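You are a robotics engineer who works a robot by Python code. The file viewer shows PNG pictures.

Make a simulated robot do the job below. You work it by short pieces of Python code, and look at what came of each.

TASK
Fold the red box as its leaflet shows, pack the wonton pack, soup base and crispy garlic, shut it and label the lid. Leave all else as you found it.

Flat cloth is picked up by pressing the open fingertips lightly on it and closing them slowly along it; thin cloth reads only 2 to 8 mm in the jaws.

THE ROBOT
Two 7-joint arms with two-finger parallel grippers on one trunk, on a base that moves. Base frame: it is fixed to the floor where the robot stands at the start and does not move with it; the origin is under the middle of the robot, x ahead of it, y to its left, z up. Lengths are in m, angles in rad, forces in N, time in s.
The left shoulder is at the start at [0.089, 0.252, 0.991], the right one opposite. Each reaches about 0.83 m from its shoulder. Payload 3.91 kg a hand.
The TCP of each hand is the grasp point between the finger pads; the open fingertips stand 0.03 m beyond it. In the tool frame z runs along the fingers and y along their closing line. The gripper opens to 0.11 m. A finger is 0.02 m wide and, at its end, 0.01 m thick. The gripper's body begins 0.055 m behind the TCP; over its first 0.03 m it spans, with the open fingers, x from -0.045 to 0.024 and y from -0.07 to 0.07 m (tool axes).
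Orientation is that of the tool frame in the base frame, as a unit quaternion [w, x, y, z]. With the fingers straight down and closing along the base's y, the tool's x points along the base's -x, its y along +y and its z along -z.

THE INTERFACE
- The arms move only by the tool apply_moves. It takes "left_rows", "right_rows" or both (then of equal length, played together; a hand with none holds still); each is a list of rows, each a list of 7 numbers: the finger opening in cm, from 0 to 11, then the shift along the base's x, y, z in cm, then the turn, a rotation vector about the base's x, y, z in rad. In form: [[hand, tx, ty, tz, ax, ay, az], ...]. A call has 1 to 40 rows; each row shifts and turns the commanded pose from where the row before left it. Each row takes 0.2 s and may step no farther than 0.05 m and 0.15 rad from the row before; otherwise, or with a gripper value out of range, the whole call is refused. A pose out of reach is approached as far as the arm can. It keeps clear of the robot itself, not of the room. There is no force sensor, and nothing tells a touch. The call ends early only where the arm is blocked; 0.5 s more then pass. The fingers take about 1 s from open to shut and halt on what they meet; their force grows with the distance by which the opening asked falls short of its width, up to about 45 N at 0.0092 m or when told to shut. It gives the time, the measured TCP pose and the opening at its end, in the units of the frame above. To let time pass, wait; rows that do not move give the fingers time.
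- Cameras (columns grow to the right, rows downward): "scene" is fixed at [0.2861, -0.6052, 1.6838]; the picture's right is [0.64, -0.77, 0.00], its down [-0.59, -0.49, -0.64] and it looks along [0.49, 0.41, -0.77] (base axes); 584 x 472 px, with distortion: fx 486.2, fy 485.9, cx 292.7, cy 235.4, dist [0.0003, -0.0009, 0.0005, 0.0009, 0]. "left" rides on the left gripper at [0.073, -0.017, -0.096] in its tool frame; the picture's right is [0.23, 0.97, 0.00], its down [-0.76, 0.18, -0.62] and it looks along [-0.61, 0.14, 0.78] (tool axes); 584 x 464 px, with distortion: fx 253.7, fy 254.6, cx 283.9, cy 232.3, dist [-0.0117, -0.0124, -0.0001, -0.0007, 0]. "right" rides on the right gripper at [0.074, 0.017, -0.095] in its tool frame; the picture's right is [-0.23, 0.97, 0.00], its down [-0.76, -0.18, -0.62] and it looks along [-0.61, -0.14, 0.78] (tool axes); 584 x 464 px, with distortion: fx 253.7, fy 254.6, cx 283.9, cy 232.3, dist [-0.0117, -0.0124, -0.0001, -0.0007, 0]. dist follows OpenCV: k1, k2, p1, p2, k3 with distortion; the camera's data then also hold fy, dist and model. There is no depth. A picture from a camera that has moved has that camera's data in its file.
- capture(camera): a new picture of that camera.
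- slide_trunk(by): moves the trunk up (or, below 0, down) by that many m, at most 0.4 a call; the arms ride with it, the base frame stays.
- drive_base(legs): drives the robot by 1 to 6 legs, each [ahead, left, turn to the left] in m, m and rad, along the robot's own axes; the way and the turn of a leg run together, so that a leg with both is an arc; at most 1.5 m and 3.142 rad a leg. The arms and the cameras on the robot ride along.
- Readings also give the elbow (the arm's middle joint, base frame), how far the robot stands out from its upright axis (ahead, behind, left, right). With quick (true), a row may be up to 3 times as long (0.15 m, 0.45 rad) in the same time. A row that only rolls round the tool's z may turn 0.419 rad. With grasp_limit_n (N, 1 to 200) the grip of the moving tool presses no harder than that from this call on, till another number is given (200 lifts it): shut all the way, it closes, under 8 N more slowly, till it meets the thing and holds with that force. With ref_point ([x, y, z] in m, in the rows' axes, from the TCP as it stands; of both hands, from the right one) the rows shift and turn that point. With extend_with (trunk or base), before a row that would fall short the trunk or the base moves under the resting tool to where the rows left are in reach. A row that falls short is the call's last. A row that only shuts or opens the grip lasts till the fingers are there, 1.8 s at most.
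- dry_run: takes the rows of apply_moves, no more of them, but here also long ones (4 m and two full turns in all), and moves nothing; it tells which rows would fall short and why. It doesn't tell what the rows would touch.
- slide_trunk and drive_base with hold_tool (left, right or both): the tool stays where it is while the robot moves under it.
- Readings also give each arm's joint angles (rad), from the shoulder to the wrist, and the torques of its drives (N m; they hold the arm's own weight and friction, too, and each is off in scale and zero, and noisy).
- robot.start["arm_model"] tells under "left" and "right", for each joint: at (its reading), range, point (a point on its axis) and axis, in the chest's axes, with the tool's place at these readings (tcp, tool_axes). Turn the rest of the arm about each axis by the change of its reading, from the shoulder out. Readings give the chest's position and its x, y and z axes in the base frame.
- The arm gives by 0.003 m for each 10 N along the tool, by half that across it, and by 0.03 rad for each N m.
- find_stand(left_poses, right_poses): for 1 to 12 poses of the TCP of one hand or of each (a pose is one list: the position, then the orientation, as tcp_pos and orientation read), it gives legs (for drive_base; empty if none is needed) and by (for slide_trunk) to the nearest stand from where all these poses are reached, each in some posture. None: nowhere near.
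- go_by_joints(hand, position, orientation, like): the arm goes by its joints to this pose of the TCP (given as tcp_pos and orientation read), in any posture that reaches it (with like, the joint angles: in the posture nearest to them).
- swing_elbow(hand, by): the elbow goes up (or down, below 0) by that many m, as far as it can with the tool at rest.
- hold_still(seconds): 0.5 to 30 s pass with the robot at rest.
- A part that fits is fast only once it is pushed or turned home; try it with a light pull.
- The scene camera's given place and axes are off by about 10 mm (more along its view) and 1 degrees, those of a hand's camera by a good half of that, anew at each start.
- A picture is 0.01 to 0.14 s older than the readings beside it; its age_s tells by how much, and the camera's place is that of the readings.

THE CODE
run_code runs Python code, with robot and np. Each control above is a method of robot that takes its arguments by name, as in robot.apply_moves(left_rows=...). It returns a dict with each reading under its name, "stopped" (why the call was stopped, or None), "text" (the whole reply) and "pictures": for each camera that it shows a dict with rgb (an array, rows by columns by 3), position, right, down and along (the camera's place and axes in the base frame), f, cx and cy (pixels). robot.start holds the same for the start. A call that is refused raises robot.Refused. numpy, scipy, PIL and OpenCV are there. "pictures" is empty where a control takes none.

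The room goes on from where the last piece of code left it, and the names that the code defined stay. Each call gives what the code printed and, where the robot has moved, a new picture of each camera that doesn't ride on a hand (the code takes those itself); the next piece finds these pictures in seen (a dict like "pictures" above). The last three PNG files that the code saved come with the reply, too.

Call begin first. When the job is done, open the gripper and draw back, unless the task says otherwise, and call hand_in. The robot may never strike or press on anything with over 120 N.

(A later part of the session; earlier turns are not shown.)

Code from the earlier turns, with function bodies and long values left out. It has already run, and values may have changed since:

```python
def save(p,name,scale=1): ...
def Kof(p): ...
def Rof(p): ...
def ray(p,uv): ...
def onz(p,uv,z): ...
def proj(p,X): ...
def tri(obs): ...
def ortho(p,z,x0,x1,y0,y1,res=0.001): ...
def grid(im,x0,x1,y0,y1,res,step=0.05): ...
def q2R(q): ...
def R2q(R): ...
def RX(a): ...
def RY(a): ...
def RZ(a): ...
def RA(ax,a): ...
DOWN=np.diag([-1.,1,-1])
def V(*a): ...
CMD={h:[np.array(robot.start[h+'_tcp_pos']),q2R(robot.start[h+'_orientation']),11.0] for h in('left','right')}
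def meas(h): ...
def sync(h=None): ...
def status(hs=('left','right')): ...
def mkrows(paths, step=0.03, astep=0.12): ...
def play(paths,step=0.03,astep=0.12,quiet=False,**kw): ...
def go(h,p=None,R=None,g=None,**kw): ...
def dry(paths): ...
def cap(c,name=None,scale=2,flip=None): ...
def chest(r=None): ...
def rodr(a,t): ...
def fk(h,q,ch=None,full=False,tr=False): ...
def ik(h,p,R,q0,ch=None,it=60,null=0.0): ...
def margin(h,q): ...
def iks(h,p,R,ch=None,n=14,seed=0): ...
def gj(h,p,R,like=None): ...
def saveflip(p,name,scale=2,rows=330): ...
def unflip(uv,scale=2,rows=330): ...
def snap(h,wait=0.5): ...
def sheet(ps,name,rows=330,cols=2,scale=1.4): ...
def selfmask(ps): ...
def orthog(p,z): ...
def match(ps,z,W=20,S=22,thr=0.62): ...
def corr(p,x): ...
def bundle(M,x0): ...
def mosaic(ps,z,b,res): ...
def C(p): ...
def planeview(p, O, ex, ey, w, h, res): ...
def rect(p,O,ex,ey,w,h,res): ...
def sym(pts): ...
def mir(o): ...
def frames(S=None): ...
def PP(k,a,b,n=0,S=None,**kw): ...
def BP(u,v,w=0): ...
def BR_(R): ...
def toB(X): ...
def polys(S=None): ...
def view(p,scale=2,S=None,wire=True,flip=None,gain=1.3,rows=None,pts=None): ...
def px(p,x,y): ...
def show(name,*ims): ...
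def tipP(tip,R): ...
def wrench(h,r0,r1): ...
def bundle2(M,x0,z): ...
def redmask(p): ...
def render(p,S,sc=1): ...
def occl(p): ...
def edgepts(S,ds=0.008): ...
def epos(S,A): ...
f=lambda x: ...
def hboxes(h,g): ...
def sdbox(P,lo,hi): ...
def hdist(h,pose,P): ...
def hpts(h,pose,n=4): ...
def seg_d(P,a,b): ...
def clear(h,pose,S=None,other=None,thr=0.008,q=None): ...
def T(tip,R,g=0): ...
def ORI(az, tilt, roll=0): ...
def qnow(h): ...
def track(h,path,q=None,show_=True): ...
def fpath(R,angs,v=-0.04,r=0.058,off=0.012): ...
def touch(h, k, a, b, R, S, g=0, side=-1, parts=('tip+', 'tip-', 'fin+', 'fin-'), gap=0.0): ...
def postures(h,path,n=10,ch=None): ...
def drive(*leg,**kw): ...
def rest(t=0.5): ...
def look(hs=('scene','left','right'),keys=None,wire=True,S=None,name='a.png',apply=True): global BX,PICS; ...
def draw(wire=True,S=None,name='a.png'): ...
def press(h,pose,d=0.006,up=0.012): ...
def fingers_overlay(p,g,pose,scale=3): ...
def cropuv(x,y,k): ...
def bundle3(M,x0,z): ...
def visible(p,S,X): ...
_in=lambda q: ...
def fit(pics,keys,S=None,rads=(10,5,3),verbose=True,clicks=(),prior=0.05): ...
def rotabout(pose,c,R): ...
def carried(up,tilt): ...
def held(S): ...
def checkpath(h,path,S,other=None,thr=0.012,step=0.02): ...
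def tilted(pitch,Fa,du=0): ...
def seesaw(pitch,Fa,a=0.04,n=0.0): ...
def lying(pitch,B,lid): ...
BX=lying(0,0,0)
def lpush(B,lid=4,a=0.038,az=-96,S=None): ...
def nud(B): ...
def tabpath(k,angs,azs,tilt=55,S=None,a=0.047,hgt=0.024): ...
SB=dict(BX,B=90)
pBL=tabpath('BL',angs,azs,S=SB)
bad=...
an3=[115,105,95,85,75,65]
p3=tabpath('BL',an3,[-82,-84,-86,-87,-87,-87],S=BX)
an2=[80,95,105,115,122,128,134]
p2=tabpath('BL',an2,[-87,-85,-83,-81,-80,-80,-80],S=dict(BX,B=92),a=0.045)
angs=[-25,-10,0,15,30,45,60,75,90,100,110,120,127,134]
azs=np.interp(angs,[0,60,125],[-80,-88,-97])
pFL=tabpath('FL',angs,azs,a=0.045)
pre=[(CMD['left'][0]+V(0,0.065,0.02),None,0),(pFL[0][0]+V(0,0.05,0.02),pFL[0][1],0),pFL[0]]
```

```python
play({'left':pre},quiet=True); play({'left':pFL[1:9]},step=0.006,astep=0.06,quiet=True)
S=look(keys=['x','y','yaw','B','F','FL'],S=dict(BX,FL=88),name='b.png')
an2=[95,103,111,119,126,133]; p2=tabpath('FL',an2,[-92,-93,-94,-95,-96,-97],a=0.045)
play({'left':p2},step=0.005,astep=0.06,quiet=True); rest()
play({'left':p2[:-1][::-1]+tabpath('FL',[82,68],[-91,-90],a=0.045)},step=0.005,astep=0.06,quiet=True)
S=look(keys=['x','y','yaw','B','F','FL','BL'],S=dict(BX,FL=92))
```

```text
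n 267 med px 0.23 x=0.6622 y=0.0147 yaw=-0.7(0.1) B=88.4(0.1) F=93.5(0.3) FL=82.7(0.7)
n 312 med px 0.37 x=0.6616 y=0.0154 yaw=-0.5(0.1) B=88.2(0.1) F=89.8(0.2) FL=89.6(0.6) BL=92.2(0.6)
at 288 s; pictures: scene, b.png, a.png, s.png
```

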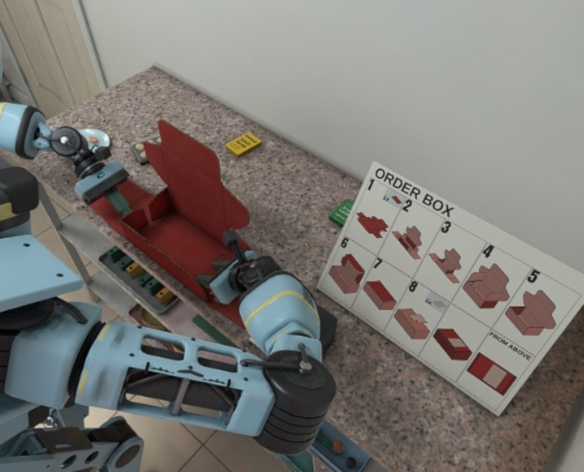

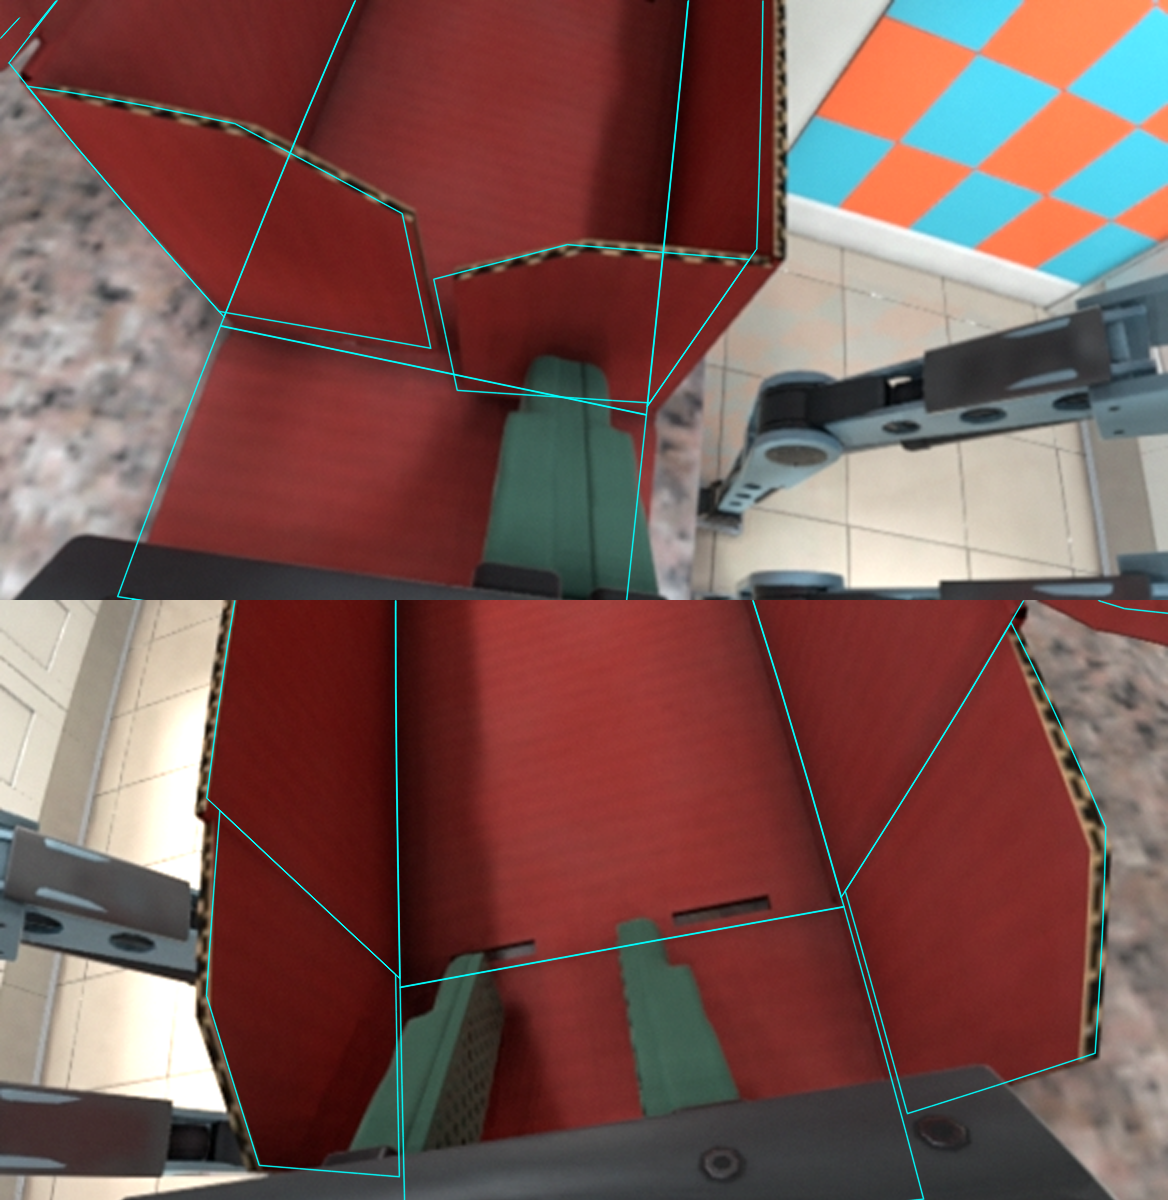

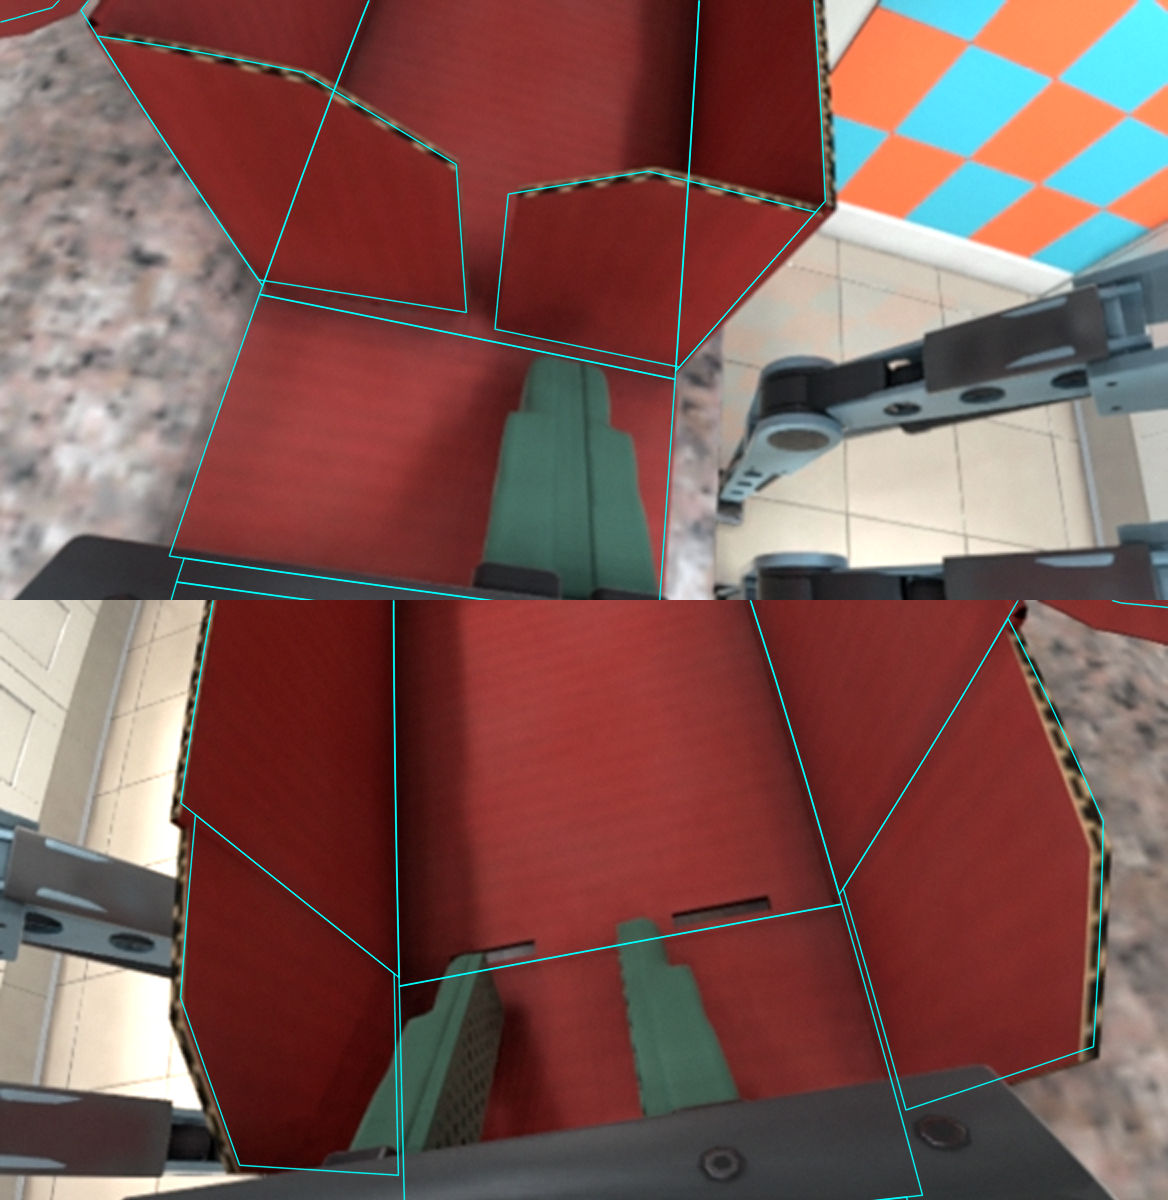

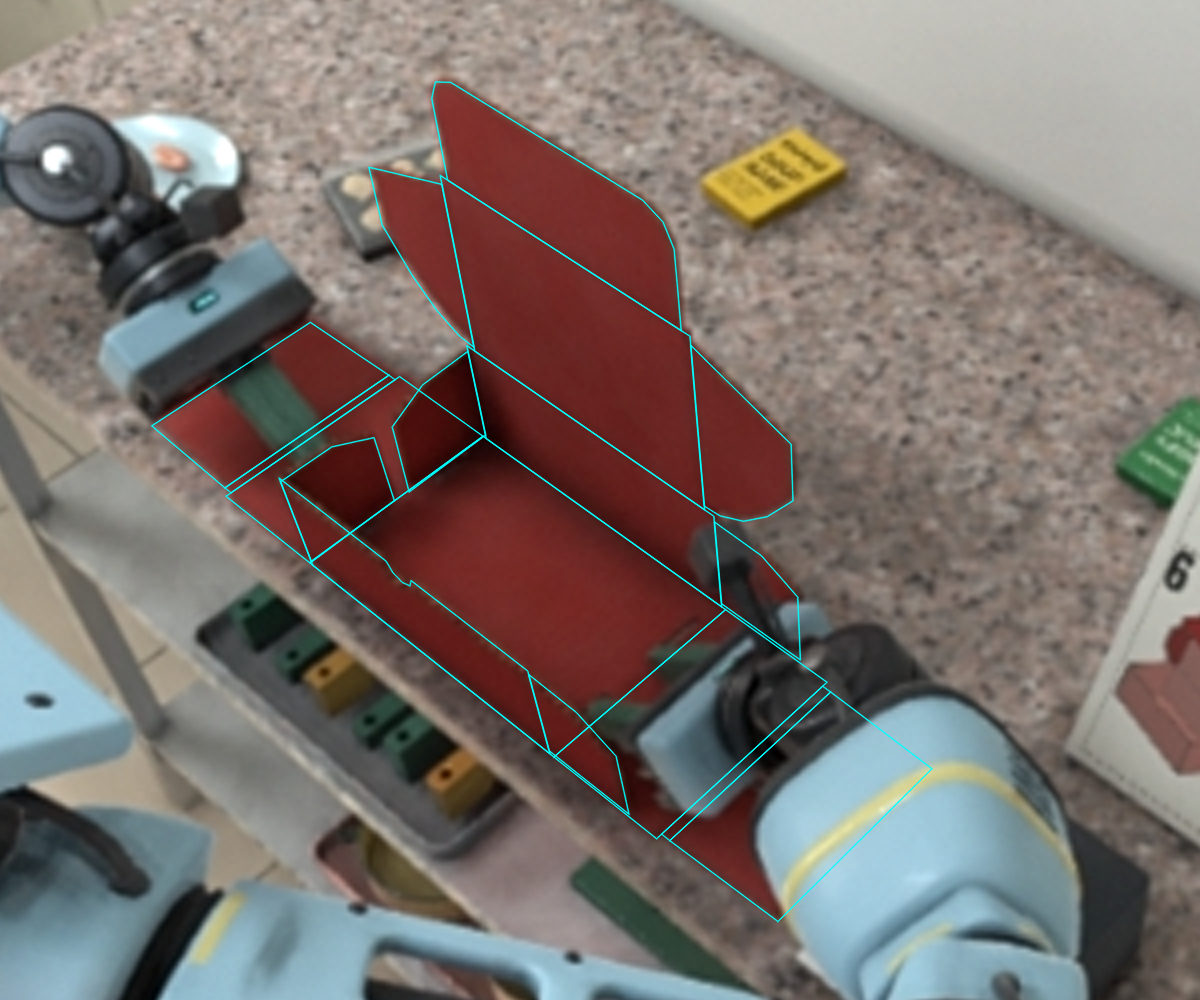

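```python
go('left',CMD['left'][0]+V(0,0.04,0.02),quiet=True)
go('left',tipP(BP(-0.03,0.28,0.16),ORI(-90,70,180)),ORI(-90,70,180),quiet=True)
go('right',CMD['right'][0]+V(0,0,0.02),quiet=True)
Rp=BR_(RX(25)@RZ(-90)@DOWN); PG_=T(PP('F',0.04,0),Rp,3)
pre=[(CMD['right'][0]+V(-0.01,-0.02,0.11),None,3),(PG_[0]+V(0,-0.02,0.08),Rp,3),PG_]
w=checkpath('right',pre,BX,CMD['left']); r=dry({'right':pre})
if 'every row' in r['text'] and min([v[0] for v in w.values()]+[99])>3:
    play({'right':pre},quiet=True); go('right',g=0,quiet=True); rest(); status(['right'])
    d=V(0.617-BX['x'],0.075-BX['y'],0)
    play({'right':[(PG_[0]+V(0,0,0.002),None,0),(PG_[0]+d+V(0,0,0.002),None,0),(PG_[0]+d,None,0)]},step=0.006)
    play({'right':[(None,None,1.0),(None,None,3.0)]},quiet=True); rest()
    go('right',CMD['right'][0]-0.09*Rp[:,2],quiet=True)
    S=look(keys=['x','y','yaw','B','F'],S=dict(BX,x=0.617,y=0.075))
```

```text
right 18 steps; nearest: {}
every row is in reach
right p [0.5961 0.0036 0.8692] err mm [0.4 0.3 0.5] rot err [-0.2  0.2 -0.4] gap 0.0024 q [1.752, 0.574, -1.876, 2.096, -1.925, 0.873, 0.038] elbow [0.5753, -0.369, 1.131]
right p [0.5509 0.0643 0.8688] err mm [-0.2  1.4  0.1] rot err [-0.2  0.2 -0.4] gap 0.0024 q [1.696, 0.391, -1.852, 2.128, -2.077, 0.962, 0.293] elbow [0.5921, -0.3104, 1.1087]
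n 262 med px 0.50 x=0.6182 y=0.0767 yaw=-0.6(0.1) B=89.0(0.2) F=91.3(0.3)
at 302 s; pictures: scene, a.png, s.png
```

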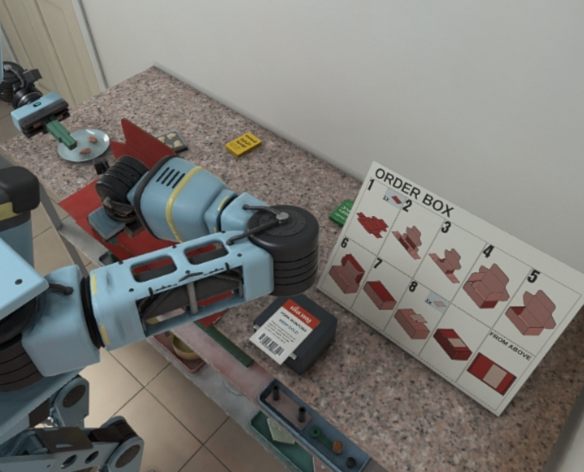

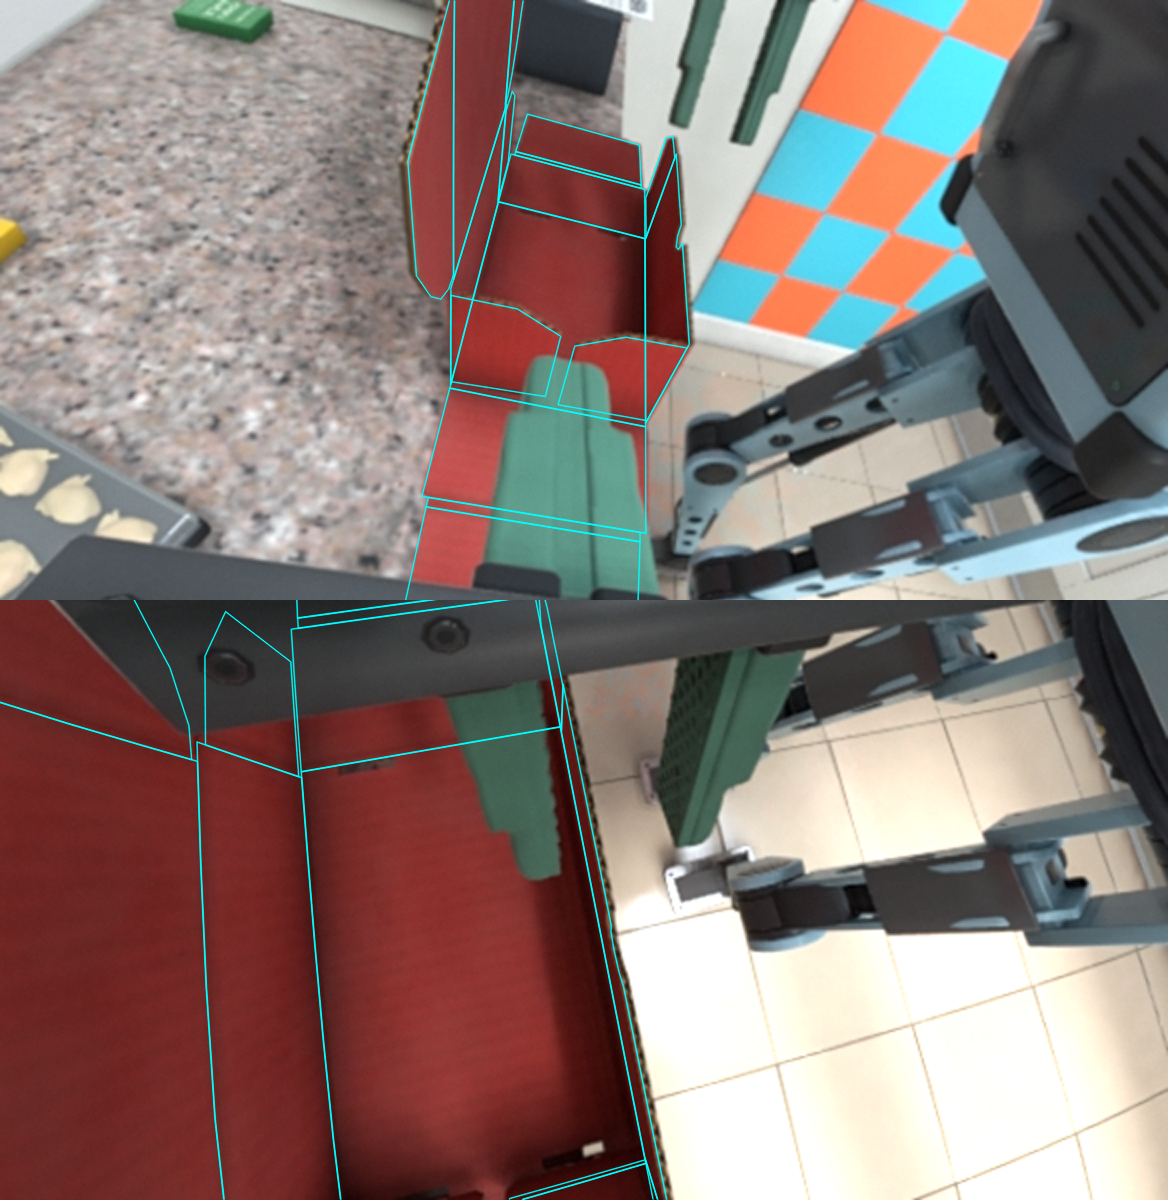

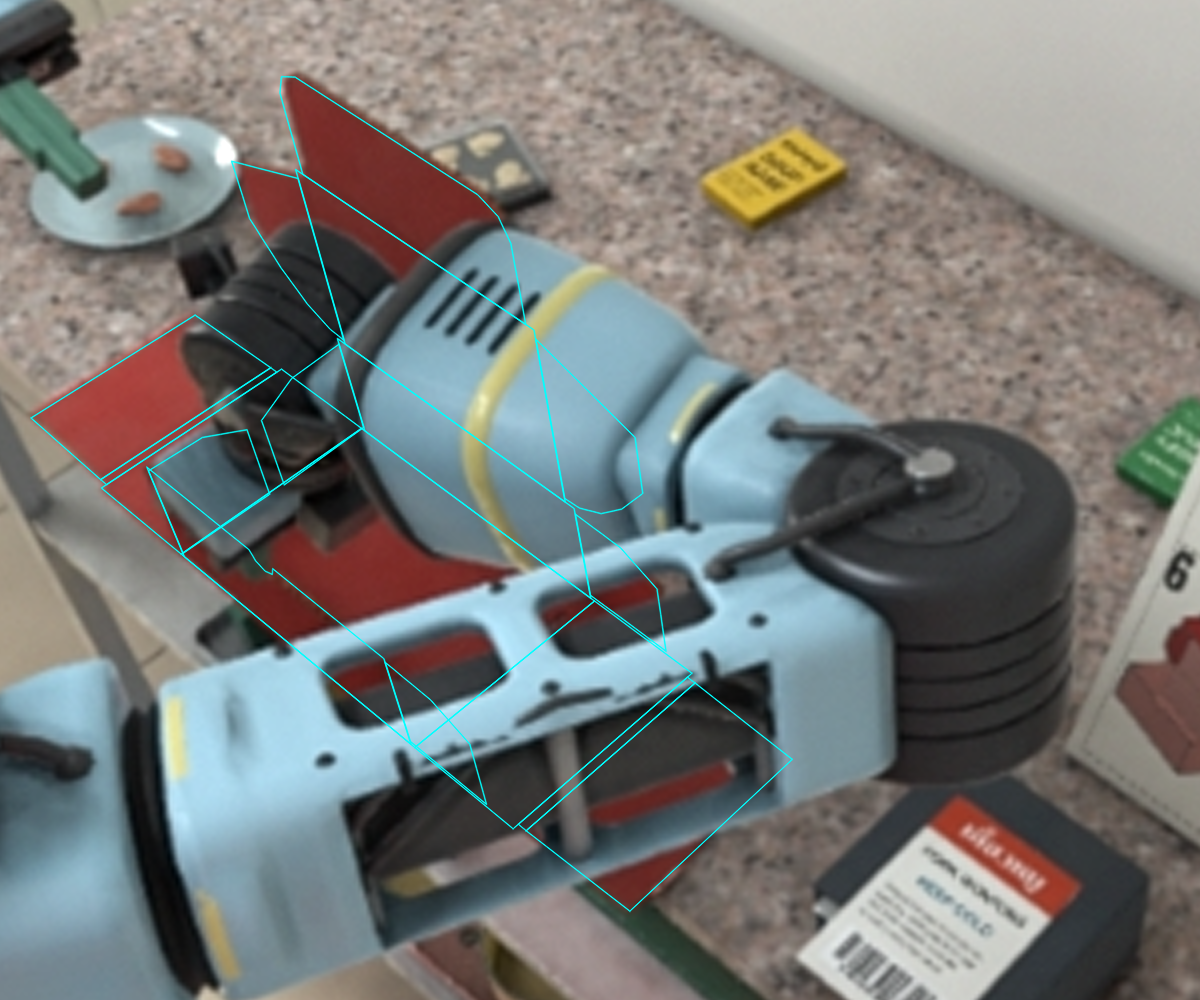

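```python
Rr=ORI(90,55,180)
go('right',V(0.60,-0.16,0.99),Rr,g=0,quiet=True)
go('left',CMD['left'][0]+V(0,0,0.04),quiet=True)
drive(-0.085,0.035,0)
Rh=BR_(RY(-18)@DOWN); PH=touch('left','base',0.015,0.04,Rh,BX,g=5.5,side=1,parts=('tip+','tip-'))
pre=[(PH[0]+V(-0.04,0.1,0.16),Rh,5.5),(PH[0]+V(-0.03,0,0.11),Rh,5.5),(PH[0]+V(0,0,0.012),Rh,5.5)]
w=checkpath('left',pre,BX,CMD['right']); r=dry({'left':pre})
if 'every row' in r['text'] and min([v[0] for v in w.values()]+[99])>3:
    play({'left':pre},quiet=True); press('left',PH,0.010)
S=look(keys=['x','y','yaw','B','F'])
angs=[-24,-10,0,15,30,45,60,75,90]; pBR=tabpath('BR',angs,-np.interp(angs,[0,60,125],[-97,-90,-80]),S=dict(BX,B=91),a=0.045)
for an,P in zip(angs,pBR): print(an,clear('right',P,dict(BX,B=93,BR=max(an,0)),CMD['left'],0.006))
preR=[(pBR[0][0]+V(0,-0.04,0.05),pBR[0][1],0),pBR[0]]
checkpath('right',preR,BX,CMD['left']); dry({'right':preR+pBR})
```

```text
None [0.1566, 0.0724, -0.004] [0.1808, 0.0742, 1.2]
left 26 steps; nearest: {'tip+/base': (11.4, 25), 'tip-/base': (11.4, 25)}
every row is in reach
left press force [  2.4  -4.5 -20.9] err [-0.2  1.2 11.8]
n 313 med px 0.34 x=0.6173 y=0.0742 yaw=-1.0(0.1) B=88.6(0.1) F=90.5(0.2)
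-24 {}
-10 {}
0 {'tip-/BR': 0.9, 'fin-/BR': 3.0}
15 {'tip-/BR': 1.1}
30 {'tip-/BR': 0.6}
45 {'tip-/BR': 1.0}
60 {'tip+/BR': 5.2, 'tip-/BR': 0.4}
75 {'tip+/BR': 2.7, 'tip-/BR': 0.1, 'cam/DR': 0.4}
90 {'tip+/BR': 0.7, 'tip-/BR': 0.3, 'cam/DR': -0.0}
right 16 steps; nearest: {}
every row is in reach
at 315 s; pictures: scene, a.png, s.png
```

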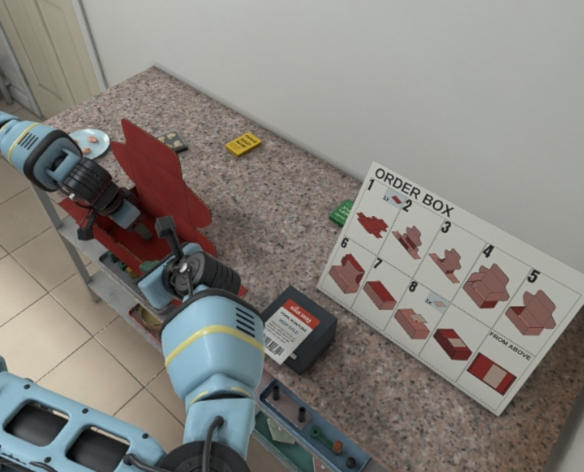

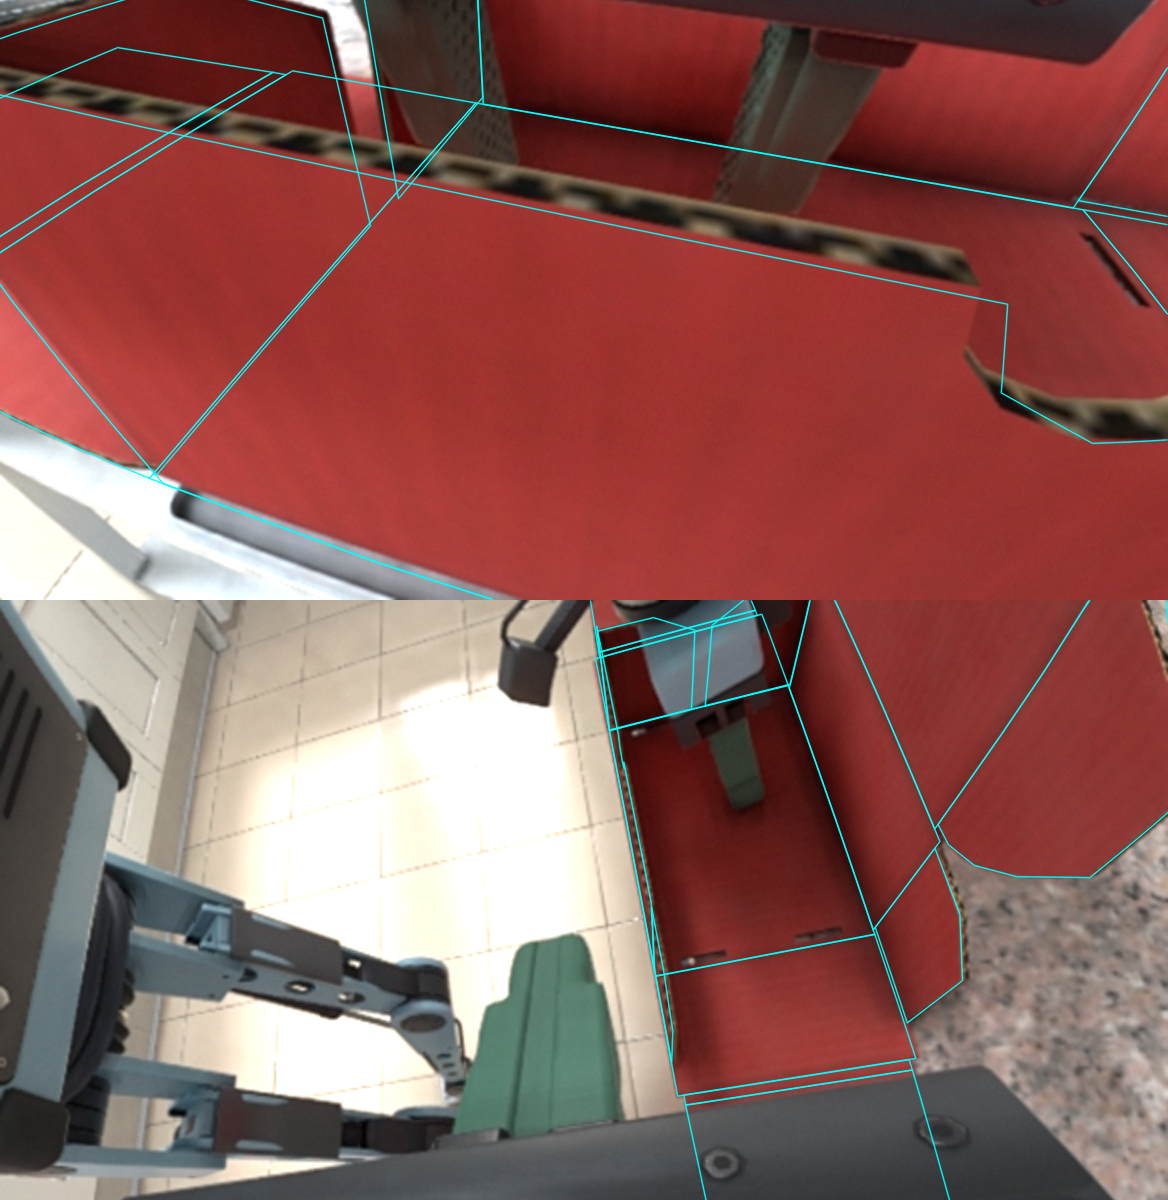

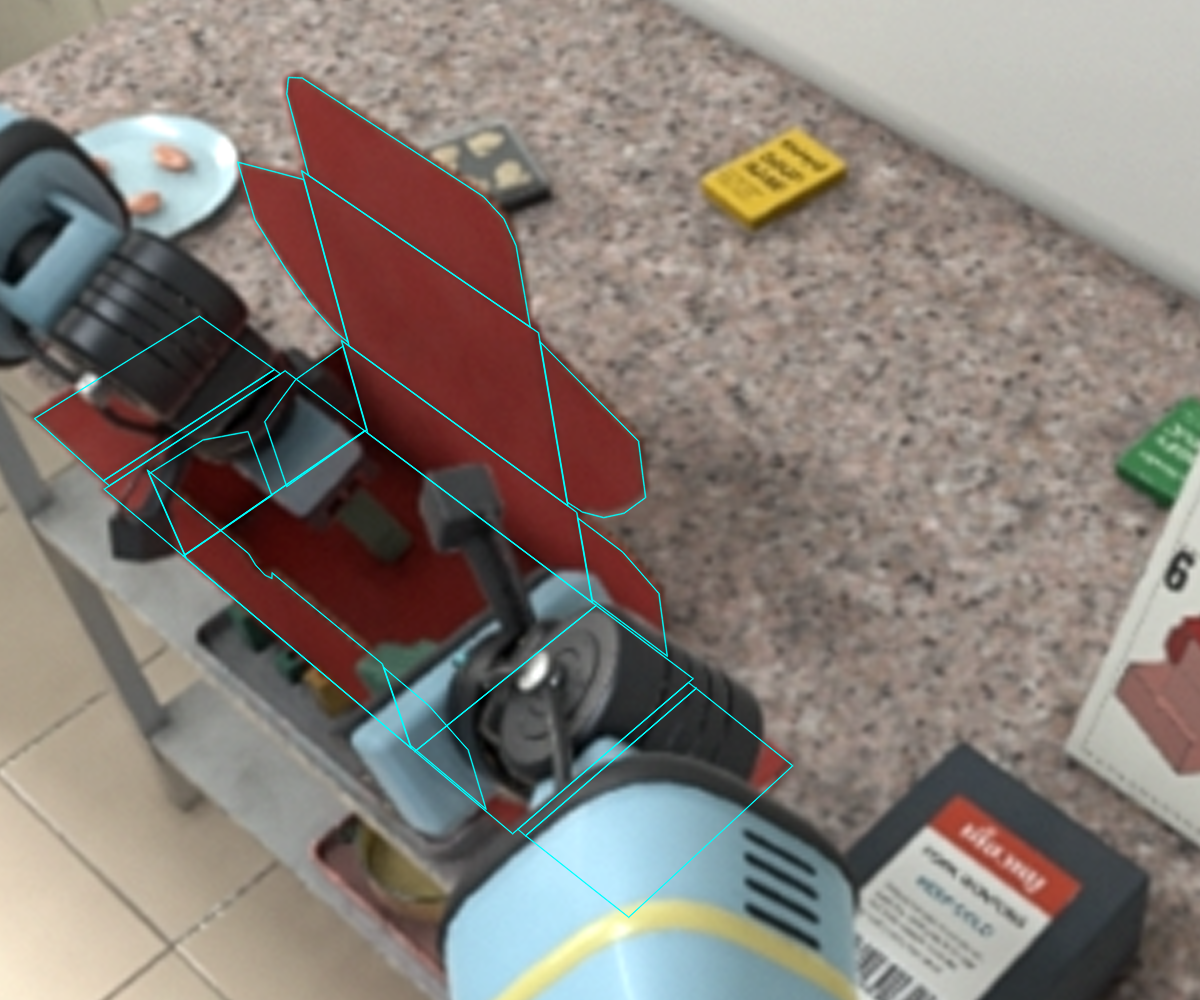

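```python
angs=[-24,-10,0,15,30,45,60,75,90]; azf=lambda a:np.interp(a,[0,60,110],[97,88,78])
pBR=tabpath('BR',angs,azf(angs),tilt=60,S=dict(BX,B=91),a=0.045)
an2=[95,103,111,119,127,135]; p2=tabpath('BR',an2,azf(an2),tilt=60,S=dict(BX,B=92),a=0.045)
bad=False
for an,P in zip(angs+an2,pBR+p2):
    c={k:v for k,v in clear('right',P,dict(BX,B=93,BR=max(an,0)),CMD['left'],0.008).items() if k[:3] not in('tip','fin')}; print(an,c); bad|=any(v<1 for v in c.values())
preR=[(pBR[0][0]+V(0,-0.04,0.05),pBR[0][1],0),pBR[0]]
w=checkpath('right',preR,BX,CMD['left']); r=dry({'right':preR+pBR+p2})
if not bad and 'every row' in r['text']:
    play({'right':preR},quiet=True); play({'right':pBR[1:]},step=0.006,astep=0.06,quiet=True)
    S=look(keys=['x','y','yaw','B','BR'],S=dict(BX,B=93,BR=89),name='b.png')
    p2=tabpath('BR',an2,azf(an2),tilt=60,S=dict(BX,B=92),a=0.045)
    play({'right':p2},step=0.005,astep=0.06,quiet=True); rest()
    play({'right':p2[:-1][::-1]+tabpath('BR',[82,68],[84,86],tilt=60,a=0.045)},step=0.005,astep=0.06,quiet=True)
    S=look(keys=['x','y','yaw','B','F','BR'],S=dict(BX,BR=92,B=90))
```

```text
-24 {}
-10 {}
0 {}
15 {}
30 {}
45 {}
60 {}
75 {}
90 {'cam/DR': 5.7}
95 {'cam/DR': 6.3}
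103 {}
111 {}
119 {'cam/DR': 7.4}
127 {'cam/DR': 5.7}
135 {'cam/DR': 3.7}
right 16 steps; nearest: {'fore/disp': (13.6, 15)}
every row is in reach
n 247 med px 0.36 x=0.6187 y=0.0741 yaw=-0.9(0.1) B=93.3(0.1) BR=92.0(0.7)
n 261 med px 0.32 x=0.6187 y=0.0745 yaw=-0.9(0.1) B=89.0(0.1) F=90.7(0.2) BR=97.5(0.9)
at 331 s; pictures: scene, b.png, a.png, s.png
```

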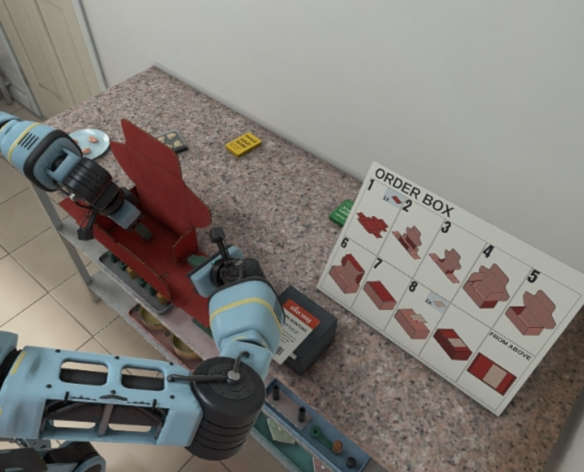

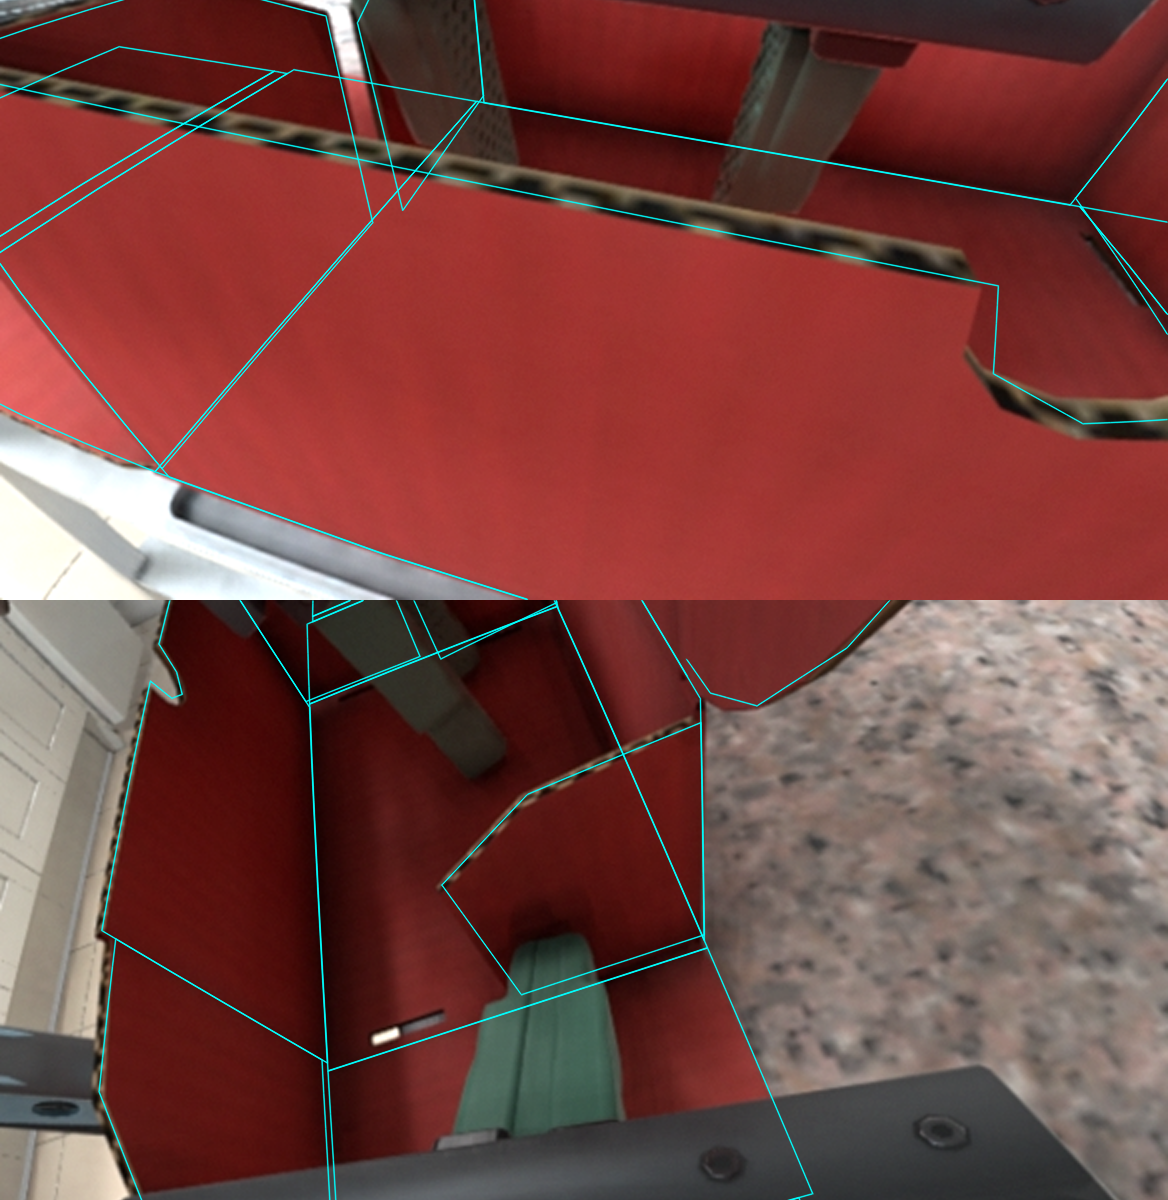

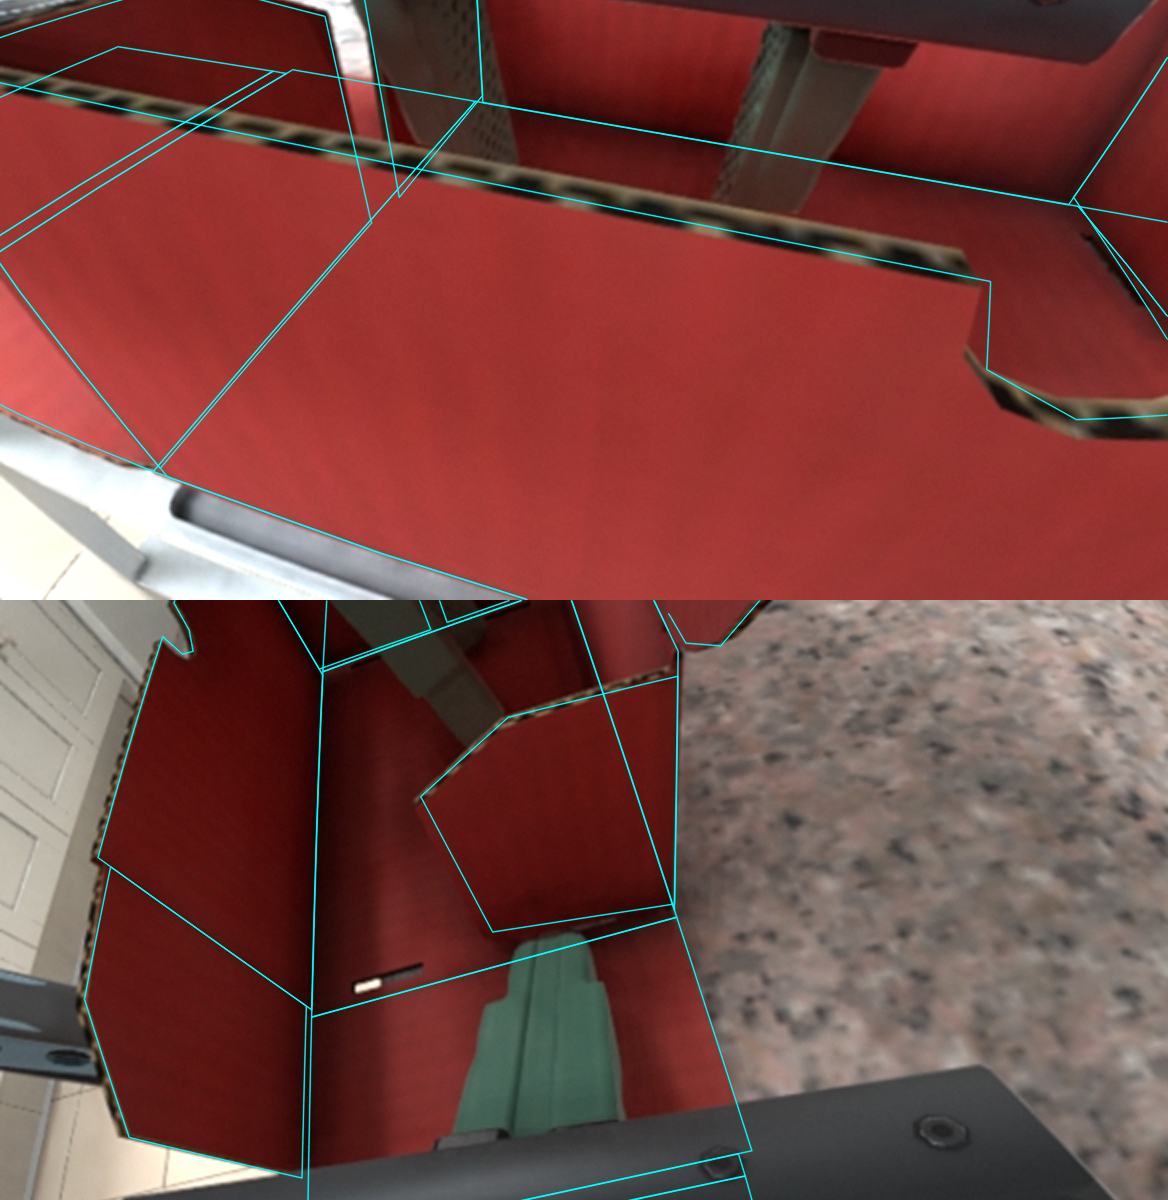

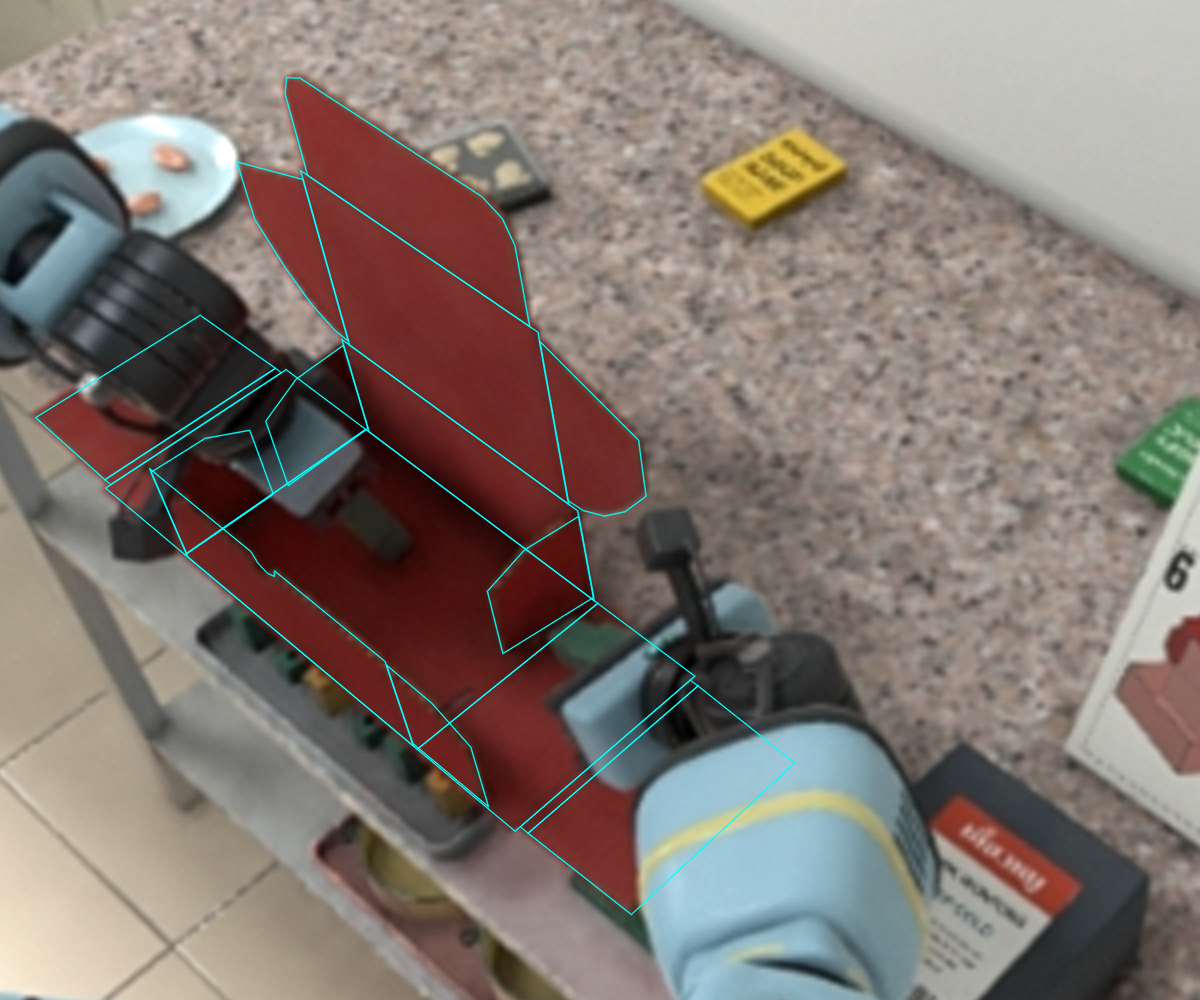

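```python
angs=[-25,-10,0,15,30,45,60,75,90]; azf=lambda a:np.interp(a,[0,60,125],[80,88,95])
pFR=tabpath('FR',angs,azf(angs),tilt=58,a=0.045)
an2=[95,103,111,118,124,130]; p2=tabpath('FR',an2,azf(an2),tilt=58,a=0.045)
bad=False
for an,P in zip(angs+an2,pFR+p2):
    c={k:v for k,v in clear('right',P,dict(BX,FR=max(an,0)),CMD['left'],0.008).items() if not(k[:3] in('tip','fin') and k.endswith('FR'))}; print(an,c); bad|=any(v<1 for v in c.values())
preR=[(CMD['right'][0]+V(0,-0.065,0.02),None,0),(pFR[0][0]+V(0,-0.05,0.02),pFR[0][1],0),pFR[0]]
w=checkpath('right',preR,BX,CMD['left']); r=dry({'right':preR+pFR+p2})
if not bad and 'every row' in r['text'] and min([v[0] for v in w.values()]+[99])>3:
    play({'right':preR},quiet=True); play({'right':pFR[1:]},step=0.006,astep=0.06,quiet=True)
    S=look(keys=['x','y','yaw','F','FR'],S=dict(BX,F=93,FR=89),name='b.png')
    p2=tabpath('FR',an2,azf(an2),tilt=58,a=0.045)
    play({'right':p2},step=0.005,astep=0.06,quiet=True); rest()
    play({'right':p2[:-1][::-1]+tabpath('FR',[82,68],[90,89],tilt=58,a=0.045)},step=0.005,astep=0.06,quiet=True)
    S=look(keys=['x','y','yaw','B','F','BR','FR'],S=dict(BX,FR=92,F=90))
```

```text
-25 {}
-10 {}
0 {}
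15 {}
30 {}
45 {}
60 {}
75 {}
90 {}
95 {}
103 {}
111 {}
118 {}
124 {}
130 {}
right 14 steps; nearest: {'fore/disp': (6.2, 0), 'fore/label': (8.1, 1)}
every row is in reach
n 245 med px 0.51 x=0.6183 y=0.0720 yaw=-1.1(0.1) F=93.0(0.3) FR=91.7(0.6)
n 257 med px 0.30 x=0.6190 y=0.0730 yaw=-0.8(0.1) B=89.1(0.1) F=88.7(0.3) BR=95.2(0.7) FR=84.6(0.6)
at 346 s; pictures: scene, b.png, a.png, s.png
```

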